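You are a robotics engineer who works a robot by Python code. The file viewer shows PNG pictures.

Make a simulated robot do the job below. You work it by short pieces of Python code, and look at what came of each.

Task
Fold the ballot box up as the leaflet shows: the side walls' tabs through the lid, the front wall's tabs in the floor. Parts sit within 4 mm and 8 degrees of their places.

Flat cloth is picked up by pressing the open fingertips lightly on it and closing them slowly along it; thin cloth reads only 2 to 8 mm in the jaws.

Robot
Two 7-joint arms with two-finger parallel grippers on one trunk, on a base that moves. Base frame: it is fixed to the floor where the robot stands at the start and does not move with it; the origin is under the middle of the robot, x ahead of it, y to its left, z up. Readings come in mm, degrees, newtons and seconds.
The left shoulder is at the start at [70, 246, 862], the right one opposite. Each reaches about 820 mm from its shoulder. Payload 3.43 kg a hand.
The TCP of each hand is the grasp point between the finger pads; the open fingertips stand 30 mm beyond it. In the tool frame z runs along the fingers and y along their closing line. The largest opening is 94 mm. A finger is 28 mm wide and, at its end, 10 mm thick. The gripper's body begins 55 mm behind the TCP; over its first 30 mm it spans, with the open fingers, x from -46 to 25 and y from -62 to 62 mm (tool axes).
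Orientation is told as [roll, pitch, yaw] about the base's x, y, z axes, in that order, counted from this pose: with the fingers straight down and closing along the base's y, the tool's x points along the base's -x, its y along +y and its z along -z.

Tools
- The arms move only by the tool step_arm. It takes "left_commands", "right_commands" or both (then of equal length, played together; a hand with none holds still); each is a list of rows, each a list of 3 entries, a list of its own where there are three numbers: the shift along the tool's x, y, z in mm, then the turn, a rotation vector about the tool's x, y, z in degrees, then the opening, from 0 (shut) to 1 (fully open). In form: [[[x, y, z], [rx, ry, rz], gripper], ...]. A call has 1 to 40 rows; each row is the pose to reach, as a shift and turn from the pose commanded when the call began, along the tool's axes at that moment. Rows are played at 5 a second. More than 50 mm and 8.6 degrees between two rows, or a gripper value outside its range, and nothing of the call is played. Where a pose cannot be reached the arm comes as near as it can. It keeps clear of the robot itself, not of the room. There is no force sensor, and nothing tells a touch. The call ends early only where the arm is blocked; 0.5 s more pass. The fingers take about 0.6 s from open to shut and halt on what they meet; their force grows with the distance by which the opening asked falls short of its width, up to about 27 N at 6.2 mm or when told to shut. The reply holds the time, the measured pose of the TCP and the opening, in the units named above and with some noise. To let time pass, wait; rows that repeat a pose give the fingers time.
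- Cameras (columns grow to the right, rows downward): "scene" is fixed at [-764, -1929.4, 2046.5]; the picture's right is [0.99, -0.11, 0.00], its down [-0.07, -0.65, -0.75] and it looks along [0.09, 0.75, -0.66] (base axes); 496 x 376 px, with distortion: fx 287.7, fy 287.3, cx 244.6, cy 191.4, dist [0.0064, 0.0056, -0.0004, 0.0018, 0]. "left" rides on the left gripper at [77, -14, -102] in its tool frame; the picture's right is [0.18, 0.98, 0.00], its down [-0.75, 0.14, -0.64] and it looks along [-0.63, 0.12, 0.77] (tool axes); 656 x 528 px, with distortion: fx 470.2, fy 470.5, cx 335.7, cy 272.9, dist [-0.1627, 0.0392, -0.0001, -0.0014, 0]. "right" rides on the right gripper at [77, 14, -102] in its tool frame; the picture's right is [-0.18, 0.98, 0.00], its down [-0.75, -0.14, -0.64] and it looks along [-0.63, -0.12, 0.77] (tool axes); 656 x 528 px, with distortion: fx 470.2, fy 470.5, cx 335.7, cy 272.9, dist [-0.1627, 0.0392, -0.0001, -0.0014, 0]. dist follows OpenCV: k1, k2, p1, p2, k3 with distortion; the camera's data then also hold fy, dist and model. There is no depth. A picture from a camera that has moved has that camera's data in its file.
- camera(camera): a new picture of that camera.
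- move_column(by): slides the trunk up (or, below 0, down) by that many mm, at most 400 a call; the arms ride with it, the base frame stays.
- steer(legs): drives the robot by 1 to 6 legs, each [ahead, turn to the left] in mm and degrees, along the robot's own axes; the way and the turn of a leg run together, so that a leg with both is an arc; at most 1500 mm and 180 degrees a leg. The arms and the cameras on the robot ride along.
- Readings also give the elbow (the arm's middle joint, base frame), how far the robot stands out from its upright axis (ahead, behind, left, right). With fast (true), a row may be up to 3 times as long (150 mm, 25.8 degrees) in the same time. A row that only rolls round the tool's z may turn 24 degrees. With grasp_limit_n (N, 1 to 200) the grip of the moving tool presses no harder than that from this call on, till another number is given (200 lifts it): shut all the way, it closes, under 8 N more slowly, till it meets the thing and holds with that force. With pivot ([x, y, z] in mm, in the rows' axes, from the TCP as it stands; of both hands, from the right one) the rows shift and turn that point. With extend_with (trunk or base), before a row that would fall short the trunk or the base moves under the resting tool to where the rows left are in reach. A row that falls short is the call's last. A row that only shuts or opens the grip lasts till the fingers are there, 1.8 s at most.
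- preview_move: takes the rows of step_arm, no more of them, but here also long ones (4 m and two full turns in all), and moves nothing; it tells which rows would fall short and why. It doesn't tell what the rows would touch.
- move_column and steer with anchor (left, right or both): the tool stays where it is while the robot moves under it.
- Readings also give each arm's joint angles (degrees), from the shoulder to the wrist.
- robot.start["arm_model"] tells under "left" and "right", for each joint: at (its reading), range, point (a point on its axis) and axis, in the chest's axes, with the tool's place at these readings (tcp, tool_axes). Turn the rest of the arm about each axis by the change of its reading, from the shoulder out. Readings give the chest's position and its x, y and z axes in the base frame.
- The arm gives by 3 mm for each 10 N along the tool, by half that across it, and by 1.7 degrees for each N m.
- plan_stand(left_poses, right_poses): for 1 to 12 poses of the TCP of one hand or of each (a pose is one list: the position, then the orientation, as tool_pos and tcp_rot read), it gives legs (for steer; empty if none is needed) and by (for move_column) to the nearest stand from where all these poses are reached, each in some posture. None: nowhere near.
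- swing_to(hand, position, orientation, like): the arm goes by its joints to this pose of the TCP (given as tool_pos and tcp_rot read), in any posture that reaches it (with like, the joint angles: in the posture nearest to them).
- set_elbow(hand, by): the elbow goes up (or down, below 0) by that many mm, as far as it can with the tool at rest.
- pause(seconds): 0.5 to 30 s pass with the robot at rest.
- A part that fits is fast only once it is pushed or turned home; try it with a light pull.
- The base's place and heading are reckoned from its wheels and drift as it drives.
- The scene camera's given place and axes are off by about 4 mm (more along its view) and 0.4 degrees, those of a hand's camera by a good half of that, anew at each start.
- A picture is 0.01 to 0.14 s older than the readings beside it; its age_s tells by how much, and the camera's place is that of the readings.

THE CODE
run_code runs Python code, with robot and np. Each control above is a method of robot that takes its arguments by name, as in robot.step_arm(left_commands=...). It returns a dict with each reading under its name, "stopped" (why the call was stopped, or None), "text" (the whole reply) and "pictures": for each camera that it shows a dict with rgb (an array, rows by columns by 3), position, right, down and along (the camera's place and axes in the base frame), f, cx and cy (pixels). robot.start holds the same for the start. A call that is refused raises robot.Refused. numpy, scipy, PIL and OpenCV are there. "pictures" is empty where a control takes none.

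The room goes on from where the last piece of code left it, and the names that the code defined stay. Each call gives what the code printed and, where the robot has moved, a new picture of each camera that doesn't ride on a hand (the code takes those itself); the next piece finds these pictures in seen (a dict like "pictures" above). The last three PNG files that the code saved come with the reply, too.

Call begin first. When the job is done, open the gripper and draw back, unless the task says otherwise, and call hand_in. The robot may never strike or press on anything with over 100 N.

Request:
begin()

```text
The code runs in /workdir/runs/start0.
t: 0.0
left_tool_pos: [327.3, 147.2, 1023.3]
left_tcp_rot: [0.0, 0.1, 0.0]
left_grip_width: 94.1
left_joint angles: [158.8, 40.0, 71.9, 100.4, 92.4, 139.6, -172.1]
left_elbow: [162.5, 410.2, 1080.9]
right_tool_pos: [387.7, -172.1, 1036.4]
right_tcp_rot: [0.2, -0.1, 0.1]
right_grip_width: 93.8
right_joint angles: [169.6, 29.2, 47.3, 88.8, 19.8, -131.5, 88.5]
right_elbow: [139.0, -369.6, 1119.7]
trunk travel left (down, up): [-442.0, 398.0]
robot x, y, heading: [-2.9, 0.8, 0.2]
stands out: [440.0, 272.0, 485.0, 448.0]
chest position: [-1.1, -0.0, 862.5]
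chest axes: [[1.0, 0.0, -0.0001], [0.0, 1.0, 0.0], [0.0001, 0.0, 1.0]]
at 0 s; pictures: scene
```

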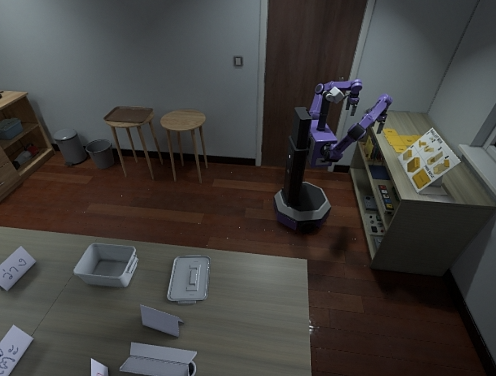

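```python
from PIL import Image
import cv2, json
print(robot.start.keys())
print(robot.start['arm_model'])
def save(p,name,scale=1):
    im=Image.fromarray(p['rgb'])
    if scale!=1: im=im.resize((int(im.width*scale),int(im.height*scale)),Image.LANCZOS)
    im.save(name)
r=robot.camera(camera='left'); pl=r['pictures']['left']; save(pl,'l.png')
print(r['text'])
r=robot.camera(camera='right'); pr=r['pictures']['right']; save(pr,'r.png')
print({k:v for k,v in pr.items() if k!='rgb'})
s=robot.start['pictures']['scene']['rgb']
Image.fromarray(s[60:290,270:496]).resize((1130,1150),Image.LANCZOS).save('s.png')
```

```text
dict_keys(['stopped', 'text', 't', 'left_tool_pos', 'left_tcp_rot', 'left_grip_width', 'left_joint angles', 'left_elbow', 'right_tool_pos', 'right_tcp_rot', 'right_grip_width', 'right_joint angles', 'right_elbow', 'trunk travel left (down, up)', 'robot x, y, heading', 'stands out', 'chest position', 'chest axes', 'pictures', 'arm_model'])
{'left': {'at': [158.83, 39.98, 71.91, 100.43, 92.42, 139.55, -172.08], 'range': [[-66.0, 170.0], [-23.0, 147.0], [-147.0, 147.0], [2.0, 144.0], [-164.0, 164.0], [-164.0, 164.0], [-172.0, 172.0]], 'point': [[69.9, 177.1, 0.1], [69.9, 246.3, 0.1], [93.9, 302.1, 62.2], [165.1, 410.7, 220.6], [224.3, 336.4, 278.2], [327.0, 147.0, 351.1], [327.0, 147.0, 296.1]], 'axis': [[0.0, -1.0, 0.0], [-0.9326, 0.0, 0.361], [-0.2766, -0.6425, -0.7146], [0.8145, 0.2379, -0.5292], [-0.4515, 0.8327, -0.3206], [0.1191, 0.8578, 0.5], [0.0, 0.0002, 1.0]], 'slides': [False, False, False, False, False, False, False], 'tcp': [327.0, 147.0, 161.1], 'tool_axes': [[-1.0, -0.0003, 0.0], [-0.0003, 1.0, -0.0002], [0.0, -0.0002, -1.0]]}, 'right': {'at': [169.6, 29.18, 47.29, 88.78, 19.8, -131.51, 88.55], 'range': [[-66.0, 170.0], [-23.0, 147.0], [-147.0, 147.0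], [2.0, 144.0], [-164.0, 164.0], [-164.0, 164.0], [-172.0, 172.0]], 'point': [[69.9, -177.1, 0.1], [69.9, -246.3, 0.1], [83.6, -288.6, 74.7], [137.2, -368.4, 255.5], [220.1, -315.7, 307.4], [387.3, -172.2, 363.9], [387.3, -172.2, 308.9]], 'axis': [[0.0, -1.0, 0.0], [0.9836, 0.0, -0.1804], [0.1575, -0.4876, 0.8588], [-0.6631, 0.5921, 0.4578], [0.7349, 0.6311, 0.2482], [0.8662, -0.0199, -0.4992], [0.0011, 0.001, -1.0]], 'slides': [False, False, False, False, False, False, False], 'tcp': [387.5, -172.0, 173.9], 'tool_axes': [[-1.0, -0.0018, -0.0011], [-0.0018, 1.0, 0.001], [0.0011, 0.001, -1.0]]}}
taken
{'position': array([ 311.7, -157.9, 1137.6]), 'right': array([0.1819, 0.9833, 0.0015]), 'down': array([ 0.7533, -0.1403,  0.6426]), 'along': array([ 0.6321, -0.1158, -0.7662]), 'f': 470.2, 'cx': 335.7, 'cy': 272.9, 'fy': 470.5, 'dist': array([-1.627e-01,  3.920e-02, -1.000e-04, -1.400e-03,  0.000e+00]), 'model': 'radial', 'age_s': 0.09}
at 0 s; pictures: l.png, r.png, s.png
```

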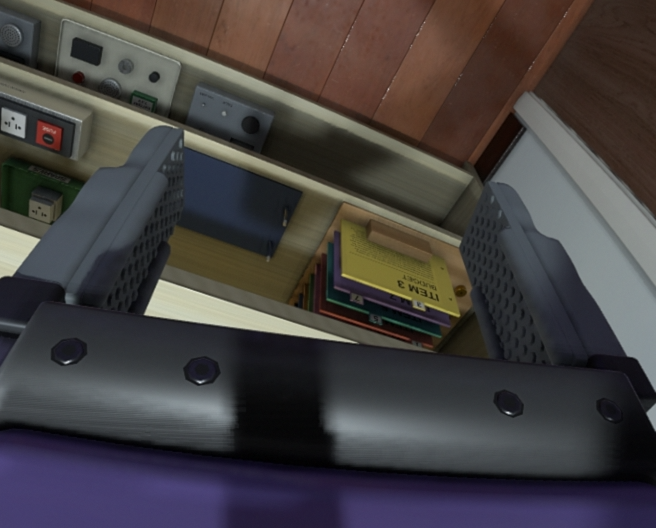

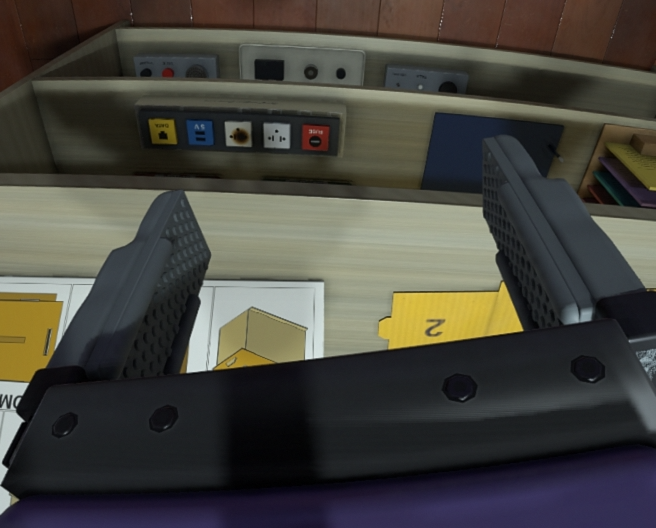

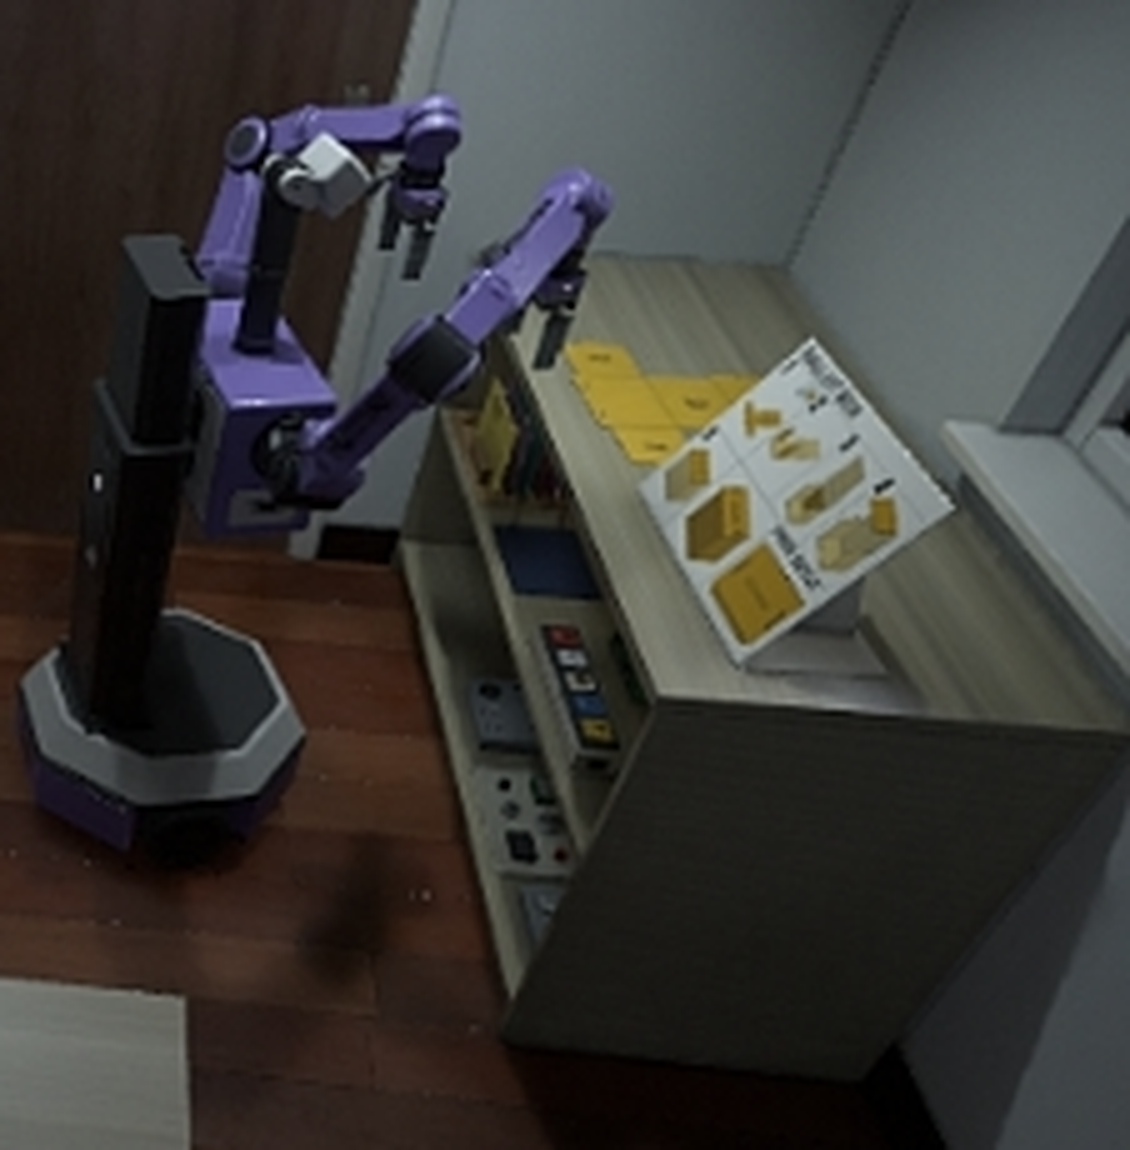

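```python
from scipy.spatial.transform import Rotation as Rot, Slerp
R0=np.diag([-1.,1,-1])
def rpy2R(rpy): return Rot.from_euler('xyz',rpy,degrees=True).as_matrix()@R0
def R2rpy(R): return Rot.from_matrix(R@R0.T).as_euler('xyz',degrees=True)
def rv(v): return Rot.from_rotvec(np.radians(np.array(v,float))).as_matrix()
def Rx(a): return rv([a,0,0])
def Ry(a): return rv([0,a,0])
def Rz(a): return rv([0,0,a])
A=lambda *x: np.array(x if len(x)>1 else x[0],float)
last=dict(robot.start)
cmd={}
grip={'left':1.0,'right':1.0}
def meas(h): return A(last[h+'_tool_pos']), rpy2R(last[h+'_tcp_rot'])
def sync(h=None):
    for k in ([h] if h else ['left','right']): cmd[k]=meas(k)
sync()
def upd(r):
    for k,v in r.items():
        if k!='pictures': last[k]=v
    return r
def st():
    for h in ['left','right']:
        print(h,np.round(last[h+'_tool_pos'],1),np.round(last[h+'_tcp_rot'],1),'w',last[h+'_grip_width'],'J',last[h+'_joint angles'],'elb',last[h+'_elbow'])
    print('t',last['t'],'base',last['robot x, y, heading'],'chest',last['chest position'],'stopped',last.get('stopped'))
def interp(p0,Ra,p1,Rb,step=40,astep=8,n=None):
    d=np.linalg.norm(p1-p0); w=Rot.from_matrix(Ra.T@Rb).as_rotvec(); a=np.degrees(np.linalg.norm(w))
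    if n is None: n=max(1,int(np.ceil(d/step-1e-6)),int(np.ceil(a/astep-1e-6)))
    return [(p0+(p1-p0)*(i/n), Ra@Rot.from_rotvec(w*i/n).as_matrix()) for i in range(1,n+1)]
def rows_of(h,poses,gs):
    p0,Ra=cmd[h]; out=[]
    for (p,R),g in zip(poses,gs):
        out.append([[float(x) for x in Ra.T@(p-p0)],[float(x) for x in np.degrees(Rot.from_matrix(Ra.T@R).as_rotvec())],float(g)])
    return out
def play(paths,gs=None,quiet=False,**kw):
    # paths: dict hand -> list of (p,R)
    n=max(len(v) for v in paths.values())
    paths={h:list(v)+[v[-1]]*(n-len(v)) for h,v in paths.items()}
    gs=gs or {}
    G={}
    for h in paths:
        g=gs.get(h,grip[h]); G[h]=[g]*n if np.isscalar(g) else list(g)+[g[-1]]*(n-len(g))
    for i in range(0,n,40):
        args={h+'_commands':rows_of(h,paths[h][i:i+40],G[h][i:i+40]) for h in paths}
        r=upd(robot.step_arm(**args,**kw))
        for h in paths:
            cmd[h]=paths[h][i:i+40][-1]; grip[h]=G[h][i:i+40][-1]
        if r['stopped']:
            print('STOPPED',r['stopped']); print(r['text'][:700])
            for h in paths: sync(h)
            return False
    for h in paths:
        p,R=meas(h); e=p-cmd[h][0]; ea=np.degrees(Rot.from_matrix(R@cmd[h][1].T).as_rotvec())
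        if not quiet or np.linalg.norm(e)>3: print(h,'at',np.round(p,1),np.round(last[h+'_tcp_rot'],1),'err',np.round(e,1),np.round(ea,1),'w',last[h+'_grip_width'])
    return True
def go(h,p=None,R=None,g=None,step=40,astep=8,**kw):
    p0,Ra=cmd[h]
    p=p0 if p is None else A(p); R=Ra if R is None else R
    return play({h:interp(p0,Ra,p,R,step,astep)},gs=None if g is None else {h:g},**kw)
def prev(h,poses):
    r=robot.preview_move(**{h+'_commands':rows_of(h,poses,[grip[h]]*len(poses))}); return r['text']
shots={}
def cam(c,name=None,rot=True,scale=1.5,show=True):
    p=robot.camera(camera=c)['pictures'][c]
    if name:
        shots[name]=p
        if show:
            im=Image.fromarray(p['rgb'])
            if rot and c!='scene': im=im.rotate(180)
            if scale!=1: im=im.resize((int(im.width*scale),int(im.height*scale)),Image.LANCZOS)
            im.save(name+'.png')
    return p
def Kof(p): return np.array([[p['f'],0,p['cx']],[0,p.get('fy',p['f']),p['cy']],[0,0,1]])
def Cof(p): return np.stack([p['right'],p['down'],p['along']],1)
def ray(p,uv):
    n=cv2.undistortPointsIter(np.array([[uv]],float),Kof(p),A(p['dist']),None,None,(3,50,1e-9))[0,0]
    d=Cof(p)@A(n[0],n[1],1); return d/np.linalg.norm(d)
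def onz(p,uv,z):
    d=ray(p,uv); return p['position']+d*(z-p['position'][2])/d[2]
def proj(p,X):
    X=np.atleast_2d(A(X)); Xc=(X-p['position'])@Cof(p)
    return cv2.projectPoints(Xc,np.zeros(3),np.zeros(3),Kof(p),A(p['dist']))[0][:,0]
def tri(obs):
    M=np.zeros((3,3)); b=np.zeros(3)
    for p,uv in obs:
        d=ray(p,uv); P=np.eye(3)-np.outer(d,d); M+=P; b+=P@p['position']
    X=np.linalg.solve(M,b)
    return X,[np.round(proj(p,X)[0]-A(uv),1) for p,uv in obs]
r=upd(robot.move_column(by=200)); sync(); st()
cam('left','l'); cam('right','r')
```

```text
left [ 326.9  146.7 1222.7] [0.  0.1 0. ] w 94.1 J [159.0, 39.7, 71.8, 99.9, 92.2, 140.0, -172.7] elb [163.3, 411.1, 1282.1]
right [ 389.1 -172.  1236.3] [0.2 0.  0.1] w 93.8 J [169.7, 28.8, 47.2, 88.2, 20.4, -132.0, 88.6] elb [135.4, -367.6, 1317.3]
t 3.0 base [-2.9, 0.8, 0.2] chest [0.9, -0.5, 1059.9] stopped None
at 3 s; pictures: scene, l.png, r.png
```

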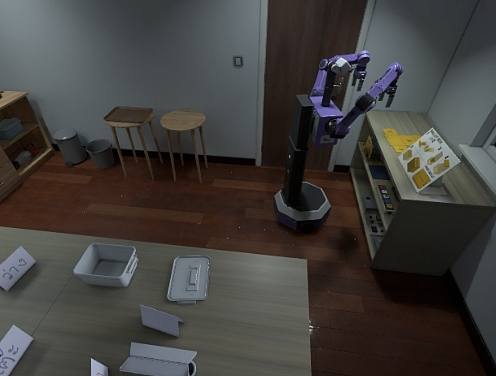

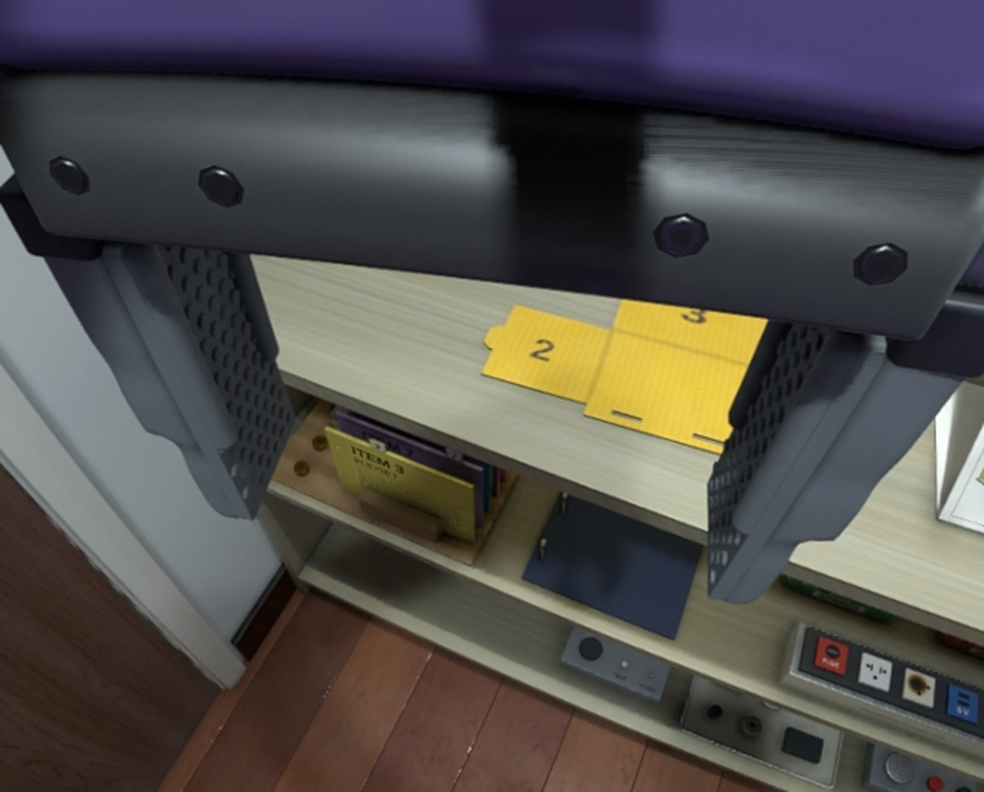

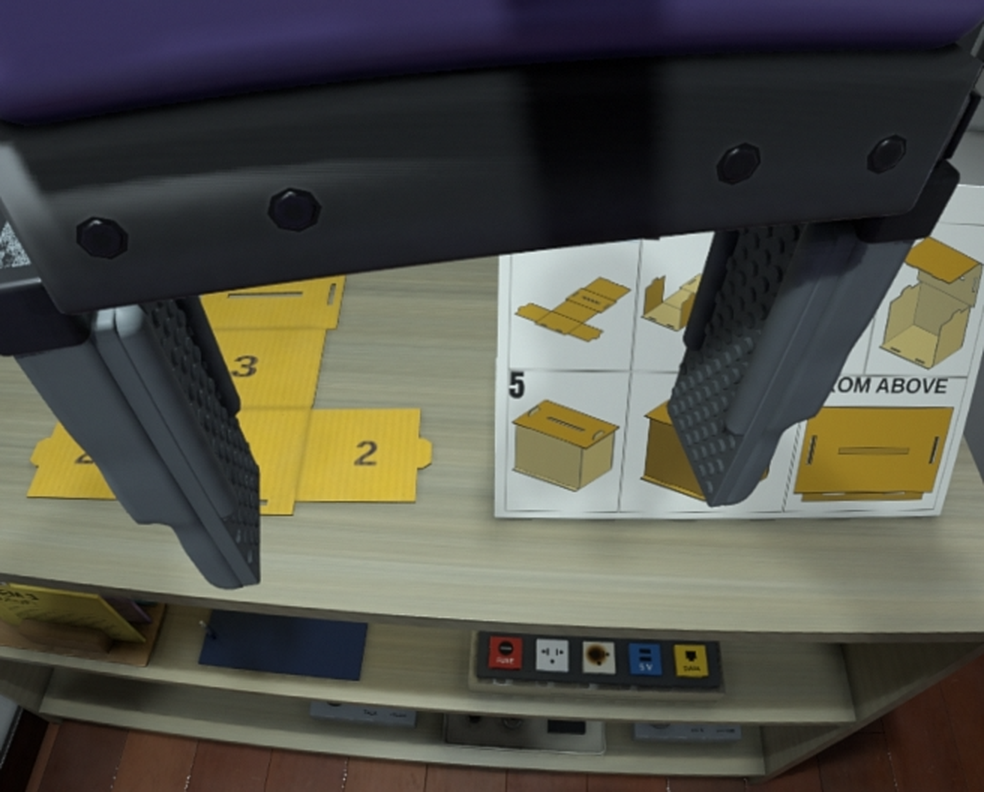

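```python
def U(x,y,s=1.5): # displayed (rot180, scaled) -> raw pixel
    return (655-((x+0.5)/s-0.5), 527-((y+0.5)/s-0.5))
print(tri([(shots['l'],U(482,374)),(shots['r'],U(27,497))]))
print(tri([(pr,(393,292)),(shots['r'],U(415,501))]))
print(tri([(pr,(324,282)),(shots['r'],U(495,517))]))
go('right',[420,-290,1220],Ry(-15)@R0)
cam('right','r2',scale=2)
st()
```

```text
(array([704.41871792, 215.71566314, 781.70755591]), [array([-0. , -0.6]), array([0.2, 0.6])])
(array([ 635.75705164, -158.97157049,  787.60251937]), [array([-0.5,  0.1]), array([ 0.4, -0.1])])
(array([ 603.70389732, -224.44100494,  794.47844356]), [array([-1.6,  0. ]), array([ 1.2, -0. ])])
right at [ 419.2 -290.5 1221. ] [  0.  -14.8  -0.1] err [-0.8 -0.5  1. ] [ 0.   0.2 -0.1] w 93.8
left [ 326.7  146.8 1222.9] [0.  0.1 0. ] w 94.1 J [158.8, 40.0, 71.9, 100.4, 92.4, 139.5, -172.1] elb [168.5, 410.5, 1283.6]
right [ 419.2 -290.5 1221. ] [  0.  -14.8  -0.1] w 93.8 J [160.1, 55.8, 63.0, 97.8, -7.7, -135.2, 90.1] elb [145.9, -470.2, 1229.8]
t 4.3 base [-2.9, 0.8, 0.2] chest [0.5, 1.8, 1063.5] stopped None
at 4 s; pictures: scene, r2.png
```

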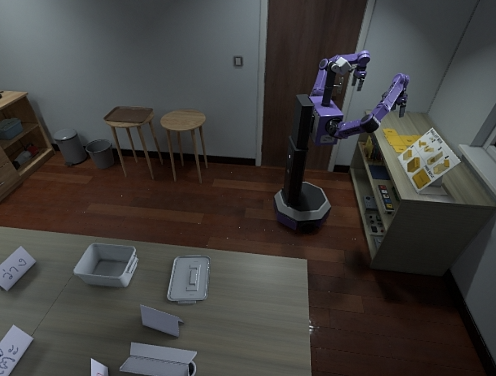

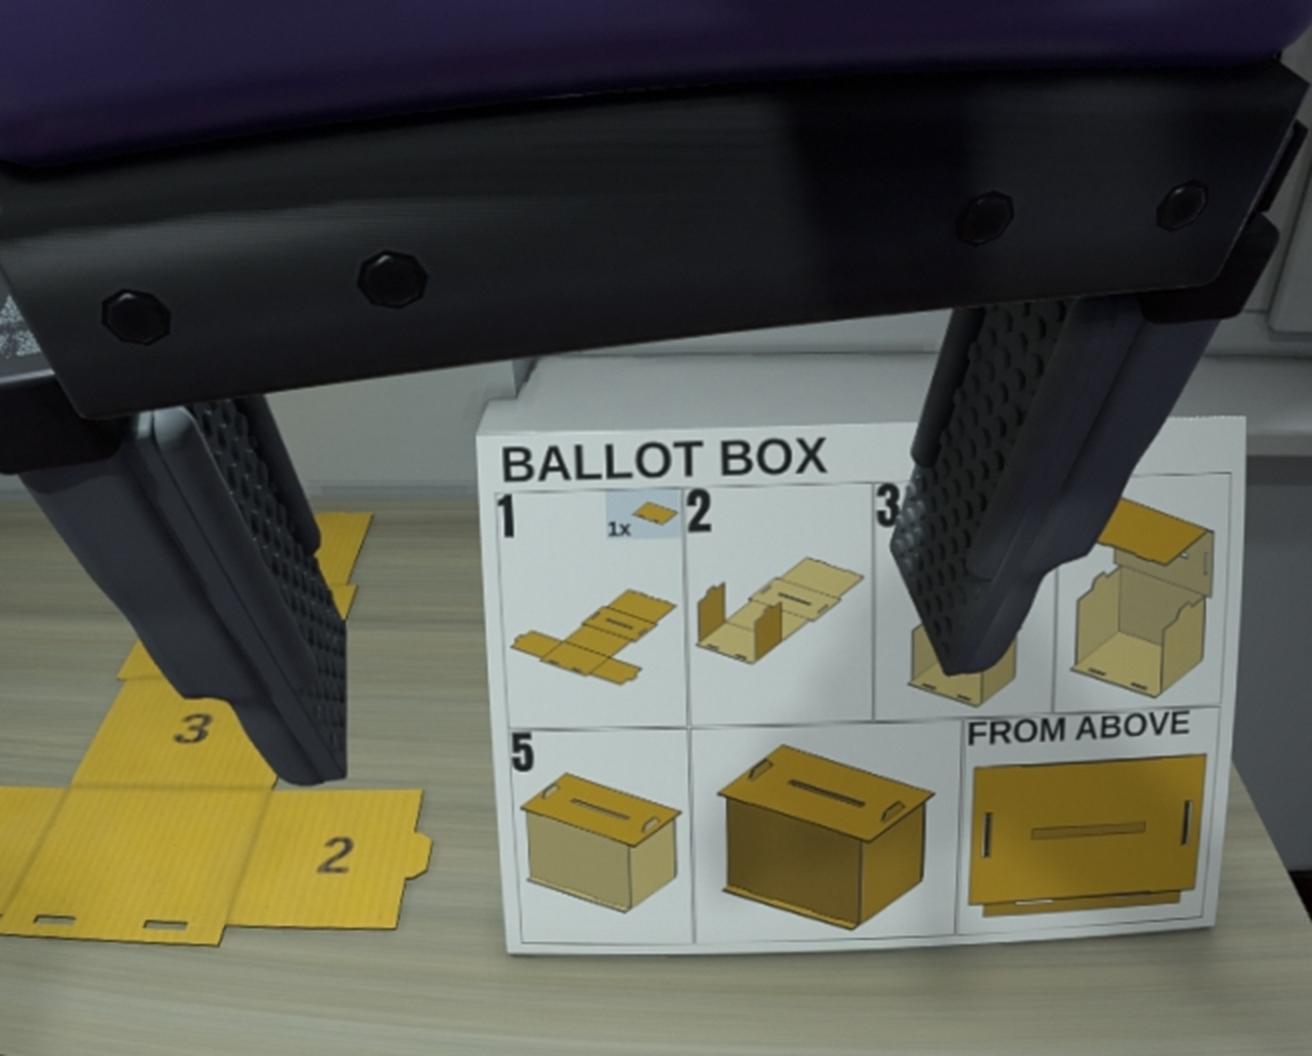

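```python
go('right',[490,-400,1170],Ry(-12)@R0)
p=cam('right','r3',show=False)
im=Image.fromarray(p['rgb']).rotate(180).crop((100,150,656,528)); im.resize((im.width*3,im.height*3),Image.LANCZOS).save('r3.png')
go('right',[560,-400,1120],Ry(-18)@R0)
p=cam('right','r4',show=False)
im=Image.fromarray(p['rgb']).rotate(180).crop((100,150,656,528)); im.resize((im.width*3,im.height*3),Image.LANCZOS).save('r4.png')
st()
```

```text
right at [ 486.7 -400.6 1170.9] [ -0.1 -12.1   0.1] err [-3.3 -0.6  0.9] [-0.1 -0.1  0.1] w 93.8
right at [ 558.4 -400.  1121.1] [ -0.3 -17.7   0.1] err [-1.6  0.   1.1] [-0.3  0.3  0. ] w 93.8
left [ 327.9  146.7 1222.4] [0.  0.1 0. ] w 94.1 J [158.9, 40.0, 71.9, 100.4, 92.4, 139.6, -172.2] elb [164.9, 411.1, 1282.4]
right [ 558.4 -400.  1121.1] [ -0.3 -17.7   0.1] w 93.8 J [134.3, 59.3, 68.7, 80.3, -39.2, -115.4, 57.2] elb [202.4, -479.1, 1175.2]
t 6.9 base [-2.9, 0.8, 0.2] chest [0.6, 1.4, 1063.0] stopped None
at 7 s; pictures: scene, r3.png, r4.png
```

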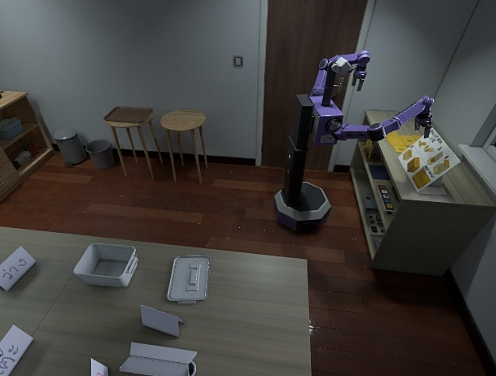

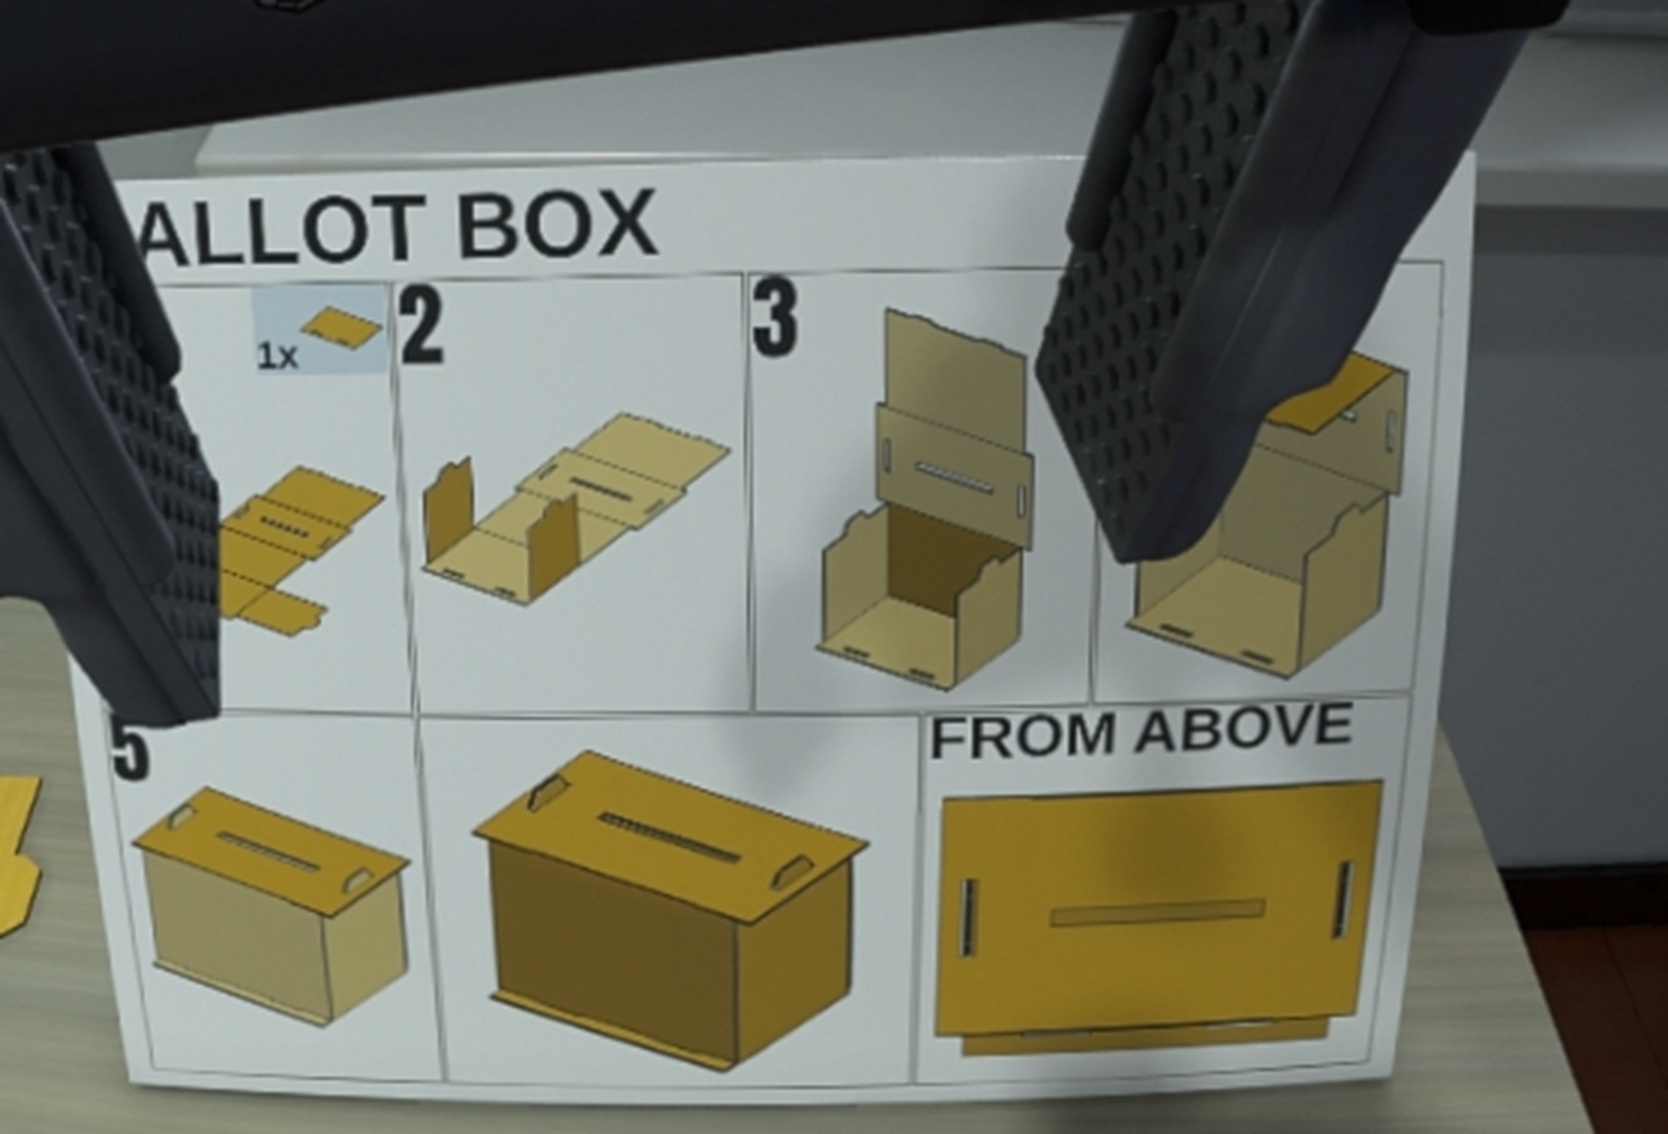

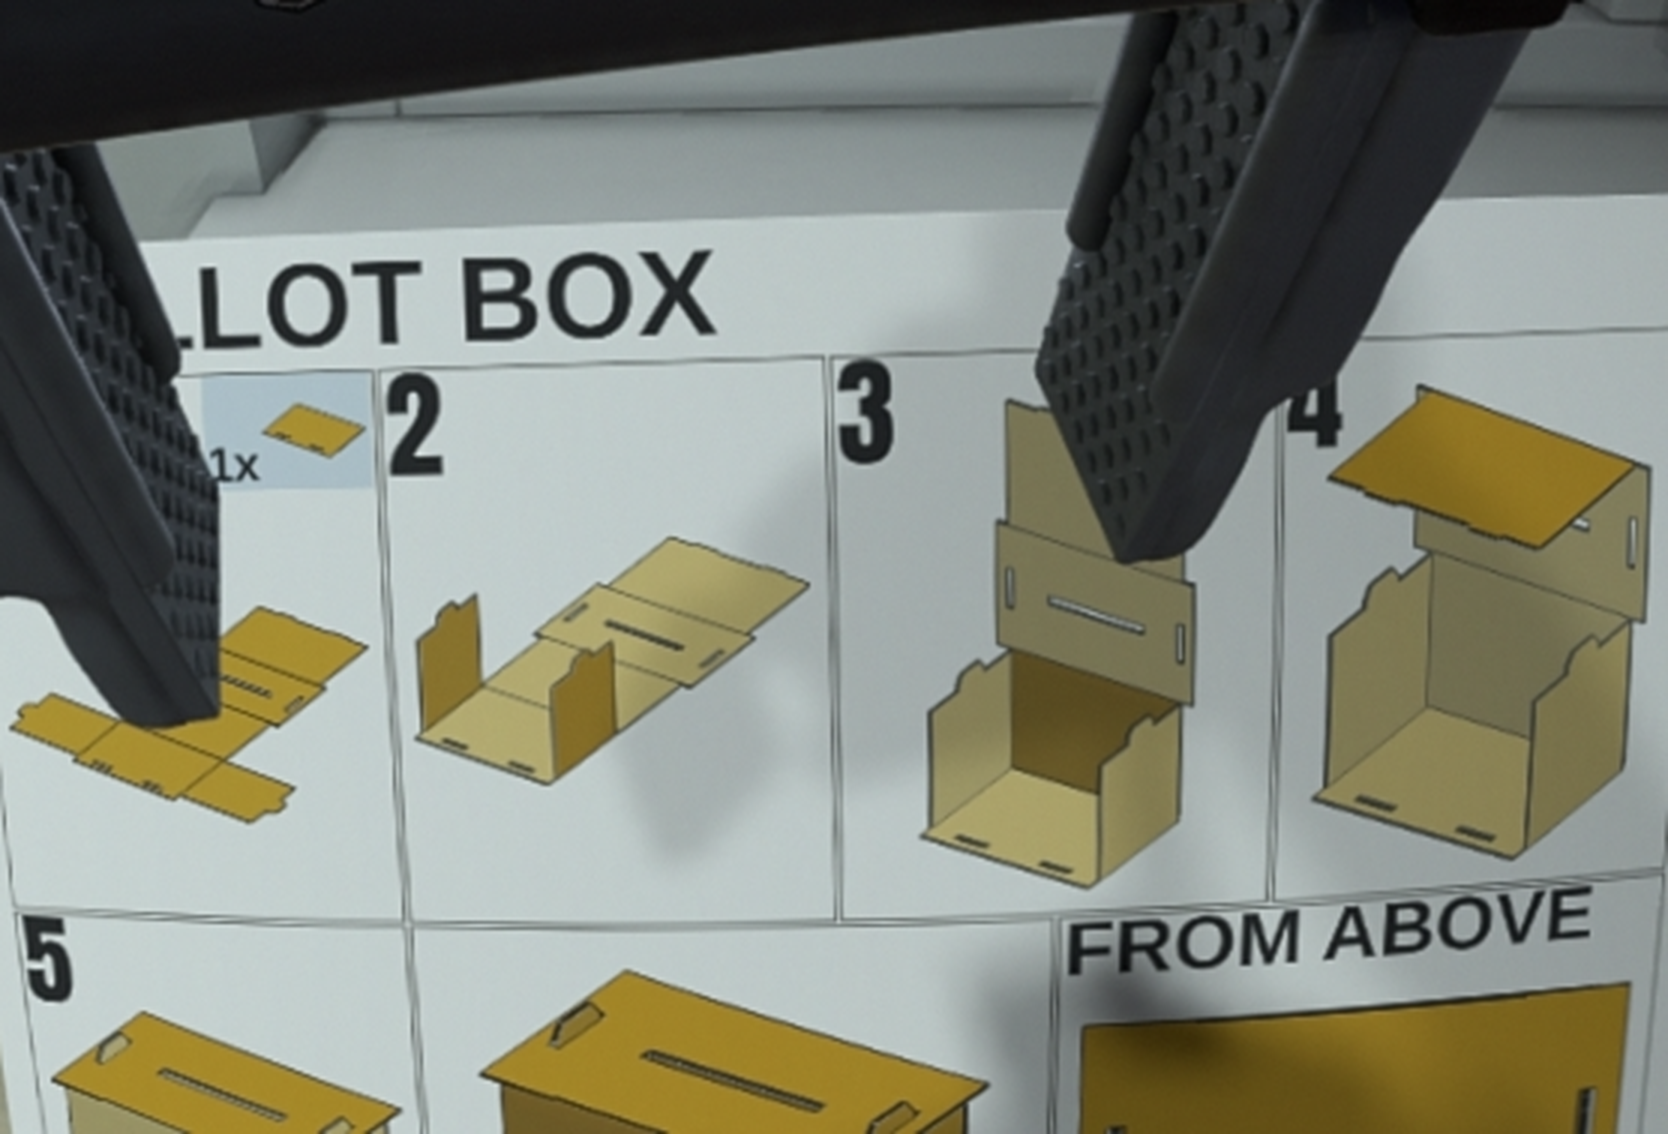

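```python
go('right',[500,-250,1200],Ry(-5)@R0,quiet=True)
go('left',[420,250,1230],R0,quiet=True)
go('right',[560,20,1200],Ry(-5)@R0)
cam('right','b1',scale=2)
def ortho(p,z,x0,x1,y0,y1,s=2,grid=20,name=None):
    xs=np.arange(x1,x0,-1/s); ys=np.arange(y1,y0,-1/s)
    X,Y=np.meshgrid(xs,ys,indexing='ij')
    P=np.stack([X,Y,np.full_like(X,z)],-1).reshape(-1,3)
    Xc=(P-p['position'])@Cof(p)
    x=Xc[:,0]/Xc[:,2]; y=Xc[:,1]/Xc[:,2]; r2=x*x+y*y; k1,k2,p1,p2,k3=p['dist']
    f=1+k1*r2+k2*r2*r2
    u=p['f']*(x*f+2*p1*x*y+p2*(r2+2*x*x))+p['cx']; v=p.get('fy',p['f'])*(y*f+p1*(r2+2*y*y)+2*p2*x*y)+p['cy']
    u[(Xc[:,2]<=0)|(r2>1.5)]=-10
    im=cv2.remap(p['rgb'],u.reshape(X.shape).astype('f4'),v.reshape(X.shape).astype('f4'),cv2.INTER_CUBIC)
    im=np.ascontiguousarray(im)
    if grid:
        ov=im.copy()
        for gx in np.arange(np.ceil(x0/grid)*grid,x1,grid):
            r=int(round((x1-gx)*s)); cv2.line(ov,(0,r),(im.shape[1],r),(0,0,255),1); cv2.putText(im,str(int(gx)),(2,r-2),0,0.4,(255,0,0),1);cv2.putText(ov,str(int(gx)),(2,r-2),0,0.4,(255,0,0),1)
        for gy in np.arange(np.ceil(y0/grid)*grid,y1,grid):
            c=int(round((y1-gy)*s)); cv2.line(ov,(c,0),(c,im.shape[0]),(0,0,255),1); cv2.putText(im,str(int(gy)),(c+2,12),0,0.4,(255,0,0),1);cv2.putText(ov,str(int(gy)),(c+2,12),0,0.4,(255,0,0),1)
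        im=cv2.addWeighted(im,0.75,ov,0.25,0)
    if name: Image.fromarray(im).save(name+'.png')
    return im
ortho(shots['b1'],786,500,1200,-250,300,2,50,'o1');st()
```

```text
left at [ 330.8  151.6 1223.3] [-0.5  0.2  0.4] err [-89.2 -98.4  -6.7] [-0.5  0.2  0.4] w 94.1
right at [ 557.    10.1 1198.6] [-0.1 -5.1 -0.1] err [-3.  -9.9 -1.4] [-0.1 -0.1 -0.1] w 93.8
left [ 331.   151.9 1223.4] [-0.4  0.2  0.4] w 94.1 J [158.8, 40.4, 71.4, 100.0, 92.0, 139.8, -172.6] elb [164.6, 413.1, 1281.3]
right [ 557.    10.1 1198.6] [-0.1 -5.1 -0.1] w 93.8 J [128.5, -17.3, 63.8, 14.3, 12.6, -147.5, 92.7] elb [287.3, -136.7, 1218.0]
t 11.3 base [-2.9, 0.8, 0.2] chest [-0.9, 0.1, 1062.8] stopped None
at 11 s; pictures: scene, b1.png, o1.png
```

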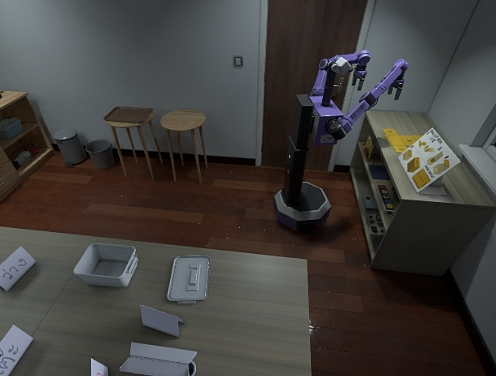

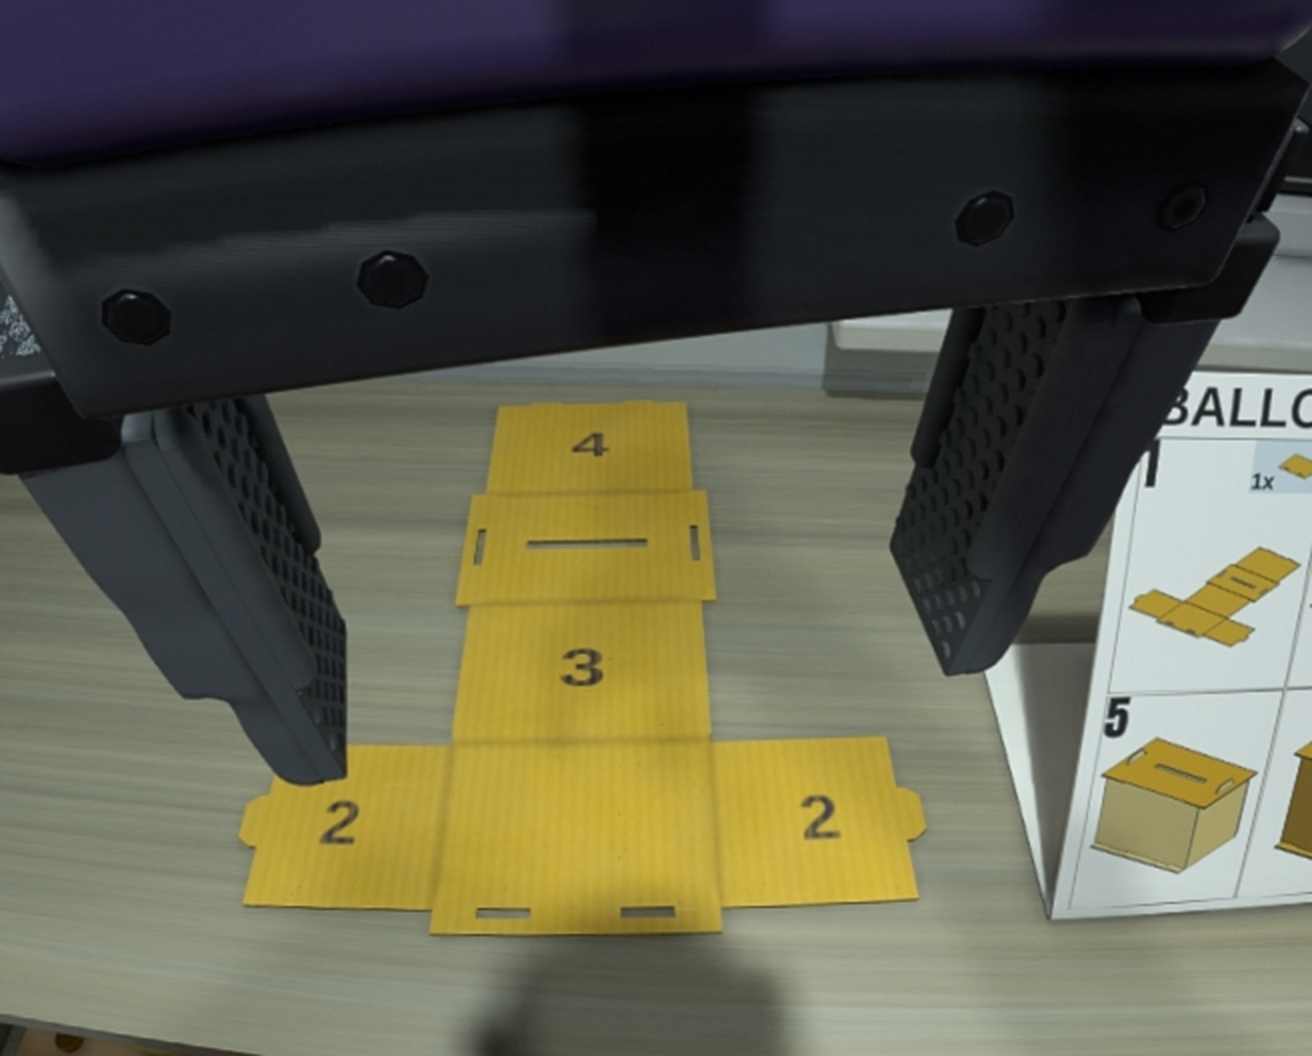

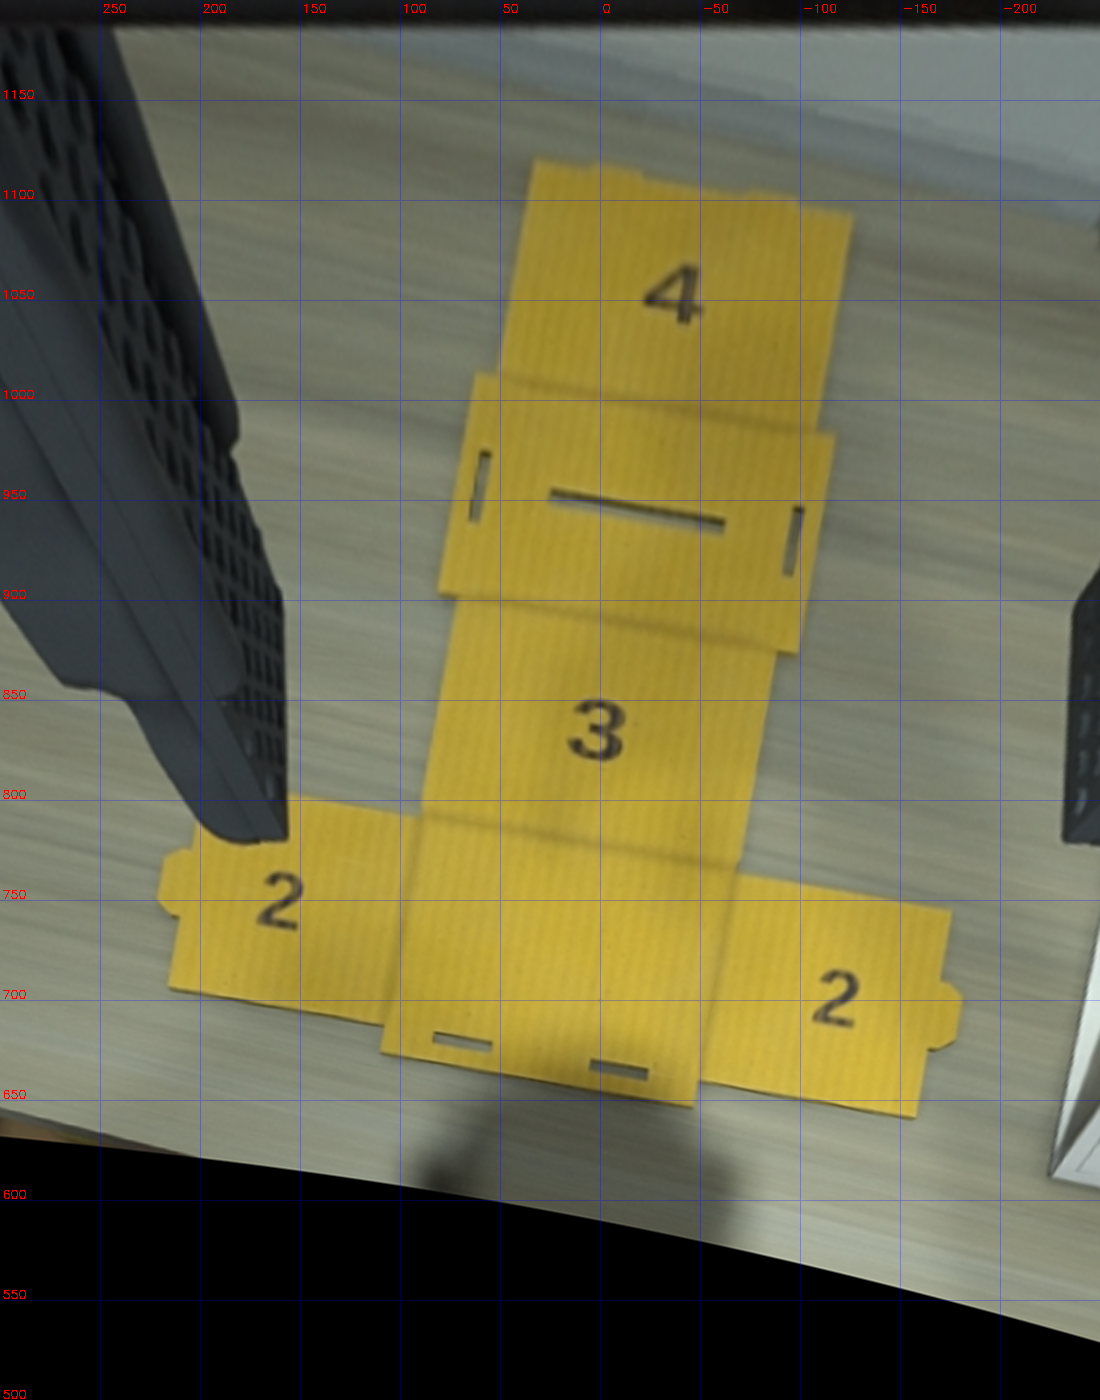

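```python
print(last['text'])
sync()
AM=robot.start['arm_model']
def fk(h,q,full=False):
    m=AM[h]; R=np.eye(3); t=np.zeros(3); pts=[]; axs=[]
    for i in range(7):
        a=A(m['axis'][i]); a/=np.linalg.norm(a); c=A(m['point'][i])
        pts.append(R@c+t); axs.append(R@a)
        Ri=rv(a*(q[i]-m['at'][i])); t=R@(c-Ri@c)+t; R=R@Ri
    p=R@A(m['tcp'])+t; Rt=R@A(m['tool_axes']).T
    return (p,Rt,np.array(pts),np.array(axs)) if full else (p,Rt)
def chest(): return A(last['chest position']), A(last['chest axes']).T
for h in ['left','right']:
    p,R=fk(h,last[h+'_joint angles']); c,C=chest(); print(h,c+C@p,R2rpy(C@R),last[h+'_tool_pos'])
p=shots['r']
for uv in [(60,575),(300,600),(500,617),(800,634)]: print('edge',onz(p,U(*uv),786))
p=shots['l']
for uv in [(290,372),(500,458),(690,527),(900,590)]: print('edge',onz(p,U(*uv),786))
def U3(x,y): return (655-((x+0.5)/3-0.5+100),527-((y+0.5)/3-0.5+150))
print('leaflet top right',tri([(shots['r2'],U(1245,417,2)),(shots['r3'],U3(1476,152))]))
print('leaflet bot left',tri([(shots['r2'],U(507,953,2)),(shots['r3'],U3(131,1082)),(shots['b1'],U(1052,918,2))]))
print('leaflet bot right',tri([(shots['r2'],U(1214,926,2)),(shots['r3'],U3(1392,1076))]))
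print('blank corner',tri([(shots['r2'],U(398,928,2)),(shots['b1'],U(918,899,2)),(shots['r'],U(415,501))]))
print('blank corner',tri([(shots['r2'],U(219,944,2)),(shots['b1'],U(721,932,2)),(shots['r'],U(293,514))]))
print('blank far corner',tri([(shots['r2'],U(374,513,2)),(shots['b1'],U(686,403,2))]))
```

```text
t: 11.3
left_tool_pos: [331.0, 151.9, 1223.4]
left_tcp_rot: [-0.4, 0.2, 0.4]
left_grip_width: 94.1
left_joint angles: [158.8, 40.4, 71.4, 100.0, 92.0, 139.8, -172.6]
left_elbow: [164.6, 413.1, 1281.3]
right_tool_pos: [557.0, 10.1, 1198.6]
right_tcp_rot: [-0.1, -5.1, -0.1]
right_grip_width: 93.8
right_joint angles: [128.5, -17.3, 63.8, 14.3, 12.6, -147.5, 92.7]
right_elbow: [287.3, -136.7, 1218.0]
right hand out of reach, approached as far as the arm can: row 7 (row 7: the arm is stretched; short by 11.0 mm and 0.0 degrees)
right joints allow a turn about the tool's z of: [80.0, -280.0]
trunk travel left (down, up): [-642.0, 198.0]
robot x, y, heading: [-2.9, 0.8, 0.2]
stands out: [597.0, 272.0, 487.0, 315.0]
chest position: [-0.9, 0.1, 1062.8]
chest axes: [[1.0, -0.0001, -0.0001], [0.0001, 1.0, 0.0002], [0.0001, -0.0002, 1.0]]
left [ 329.61433231  151.09511222 1224.59281588] [-0.37968018  0.12859446  0.4952678 ] [331.0, 151.9, 1223.4]
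right [ 555.50517693    9.64064164 1199.98329399] [-0.04468641 -5.12726374 -0.23422342] [557.0, 10.1, 1198.6]
edge [612.08691014 162.86102237 786.        ]
edge [558.95653244 -52.84511777 786.        ]
edge [ 516.84048232 -213.08833665  786.        ]
edge [ 451.63658835 -450.84079008  786.        ]
edge [668.62349825 408.13172001 786.        ]
edge [606.03096549 180.84660013 786.        ]
edge [564.80178306   7.14994566 786.        ]
edge [ 531.98528273 -175.98339859  786.        ]
leaflet top right (array([ 695.40354512, -689.06110931, 1028.75095877]), [array([0.2, 0.7]), array([-0.3, -0.9])])
leaflet bot left (array([ 611.19328085, -226.20531741,  784.23781603]), [array([-1.4,  1.2]), array([1., 0.]), array([ 0.5, -1.4])])
leaflet bot right (array([ 533.06799984, -649.43826696,  764.70567466]), [array([-0.3, -0.1]), array([0.3, 0.1])])
blank corner (array([ 641.95436885, -159.26134109,  778.55642843]), [array([-0.4,  0.4]), array([ 0.1, -1.1]), array([0.2, 0.5])])
blank corner (array([647.51793882, -46.83412961, 778.80943859]), [array([-1. ,  0.1]), array([-0.2, -1.1]), array([1. , 0.6])])
blank far corner (array([1095.378534  , -127.61897935,  780.13781289]), [array([-0.1,  0.8]), array([ 0.1, -0.8])])
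at 11 s; pictures: none, as the robot has not moved
```

```python
from scipy.optimize import least_squares
def ik(h,p,R,q0,cc=None,w=0.02):
    c,C=cc if cc is not None else chest()
    pl_=C.T@(A(p)-c); Rl=C.T@R
    rg=np.array(AM[h]['range']); q0=np.clip(A(q0),rg[:,0]+0.5,rg[:,1]-0.5)
    def f(q):
        pp,RR=fk(h,q)
        return np.concatenate([pp-pl_,np.degrees(Rot.from_matrix(RR@Rl.T).as_rotvec())*3,w*(q-q0)])
    s=least_squares(f,q0,bounds=(rg[:,0],rg[:,1]),max_nfev=60)
    return s.x,np.linalg.norm(s.fun[:6])
def margin(h,q):
    rg=np.array(AM[h]['range']); return np.minimum(q-rg[:,0],rg[:,1]-q)
def iks(h,p,R,n=20,cc=None,seed=0):
    rg=np.array(AM[h]['range']); rng=np.random.default_rng(seed); out=[]
    c,C=cc if cc is not None else chest()
    for i in range(n):
        q,e=ik(h,p,R,rng.uniform(rg[:,0]*0.8,rg[:,1]*0.8),cc)
        if e<1: out.append((margin(h,q).min(),q,c+C@fk(h,q,True)[2][3]))
    out.sort(key=lambda x:-x[0]); return out
_play=play
def play(paths,gs=None,quiet=False,**kw):
    ok=_play(paths,gs,quiet,**kw)
    bad=[l for l in last['text'].split('\n') if 'reach' in l or 'short' in l or 'block' in l]
    if bad:
        print('!!',bad)
        for h in paths: sync(h)
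        return False
    return ok
import time; t0=time.time()
for h,y in [('left',200),('right',-200)]:
    for m,q,e in iks(h,[480,y,950],R0,14): print(h,round(m),np.round(q),np.round(e))
print(time.time()-t0)
```

```text
left 37 [ 124.   48.   62.  107.  -38. -100.   82.] [ 252.  445. 1172.]
left 28 [142.  38.  40. 107. -31. -83.  69.] [ 236.  408. 1238.]
left 21 [149.  29.  29. 107. -23. -74.  59.] [ 225.  373. 1273.]
left 14 [156.  14.  17. 107.  -6. -65.  42.] [ 211.  309. 1309.]
left 11 [159.  -3.   6. 107.  18. -61.  22.] [ 199.  228. 1322.]
left 11 [159.  -8.   2. 107.  25. -61.  16.] [ 197.  204. 1321.]
left 3 [  90.   51.  102.  107.   49.  127. -169.] [ 272.  455. 1070.]
left 1 [159. -22.  -6. 107.  46. -66.   4.] [ 193.  141. 1304.]
left 0 [159.  -1.   7. 107. 161.  61. 172.] [ 201.  240. 1322.]
right 37 [ 124.   48.   62.  107.  -38. -100.   82.] [ 252. -445. 1171.]
right 28 [142.  38.  40. 107. -31. -83.  69.] [ 236. -409. 1238.]
right 21 [149.  28.  29. 107. -22. -74.  58.] [ 224. -371. 1275.]
right 14 [156.  14.  17. 107.  -6. -65.  42.] [ 211. -309. 1309.]
right 11 [159.  -3.   6. 107.  18. -61.  22.] [ 199. -228. 1322.]
right 11 [159.  -8.   2. 107.  25. -61.  16.] [ 197. -204. 1321.]
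right 3 [  90.   51.  102.  107.   49.  127. -169.] [ 272. -454. 1070.]
right 0 [159. -23.  -7. 107.  47. -66.   3.] [ 193. -137. 1302.]
right 0 [159.  -1.   7. 107. 161.  61. 172.] [ 201. -240. 1322.]
3.4038164615631104
at 11 s; pictures: none, as the robot has not moved
```

```python
go('right',[430,-200,1130],R0)
q,e=ik('left',[430,220,1130],R0,[124,48,62,107,-38,-100,82]); print(q,e)
def swing(h,p,R,like):
    r=upd(robot.swing_to(hand=h,position=[float(x) for x in p],orientation=[float(x) for x in R2rpy(R)],like=[float(x) for x in like]))
    sync(h); 
    if r['stopped']: print(r['stopped'])
    return r
swing('left',[430,220,1150],R0,q); st()
```

```text
right at [ 428.9 -201.  1129.6] [-0.1 -0.1  0.2] err [-1.1 -1.  -0.4] [-0.1 -0.1  0.2] w 93.8
[ 149.44796418   47.32112119   60.33275277  100.9746139    -6.18001186
 -125.21120417   90.90132091] 0.010773780711769296
left [ 431.4  219.8 1149.9] [-0.2  0.3  0.1] w 94.1 J [150.3, 45.9, 61.1, 97.8, -2.0, -129.3, 92.7] elb [188.5, 437.2, 1247.6]
right [ 429.1 -201.2 1129.4] [0.2 0.1 0.3] w 93.8 J [149.7, 44.6, 60.1, 100.9, -6.0, -122.4, 90.5] elb [194.5, -430.5, 1249.6]
t 19.1 base [-2.9, 0.8, 0.2] chest [-0.9, 0.3, 1063.3] stopped None
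at 19 s; pictures: scene
```

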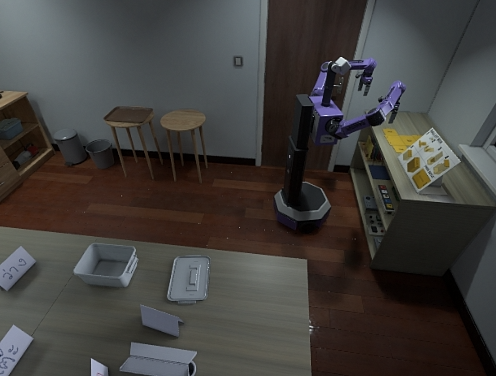

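```python
p=shots['l']
for uv in [(297,592),(245,660),(232,688),(160,790)]: print('floor/wall',onz(p,U(*uv),0))
for uv in [(300,585),(560,725),(690,785)]: print('cab bottom',onz(p,U(*uv),60))
p=shots['b1']
for uv in [(450,378),(600,382),(820,390)]: print('back',onz(p,U(*uv,2),778))
print('sill',tri([(shots['b1'],U(831,345,2)),(shots['r2'],U(519,398,2))]))
sc=robot.start['pictures']['scene']
for uv in [(205,162),(255,166),(330,171),(348,172),(372,268),(440,276)]: print('scene floor',onz(sc,uv,0))
for uv in [(366,112),(427,113),(401,199),(495,207)]: print('scene top',onz(sc,uv,778))
```

```text
floor/wall [729.59199836 594.10014019   0.        ]
floor/wall [574.77844633 648.24567524   0.        ]
floor/wall [518.16598568 653.62744494   0.        ]
floor/wall [313.90390566 716.76571435   0.        ]
cab bottom [722.86515133 572.20312292  60.        ]
cab bottom [560.45282526  51.0002655   60.        ]
cab bottom [ 495.61569292 -175.77036935   60.        ]
back [1181.38610827   74.03006178  778.        ]
back [1145.73083602  -59.93206235  778.        ]
back [1094.65576311 -250.46729302  778.        ]
sill (array([1121.09232424, -272.50831282,  838.80561952]), [array([-5.5, 15.6]), array([  4. , -14.2])])
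scene floor [-919.03188237 1012.77637424    0.        ]
scene floor [-3.20081285e+02  8.60252877e+02 -2.27373675e-13]
scene floor [543.1212787  660.19330354   0.        ]
scene floor [745.41953769 617.23292136   0.        ]
scene floor [ 4.39182023e+02 -6.71165795e+02 -2.27373675e-13]
scene floor [ 945.98501045 -802.25443446    0.        ]
scene top [715.90091176 565.30683747 778.        ]
scene top [1287.32047324  472.67224681  778.        ]
scene top [ 400.71615858 -669.58849111  778.        ]
scene top [ 938.99237172 -805.57953244  778.        ]
at 19 s; pictures: none, as the robot has not moved
```

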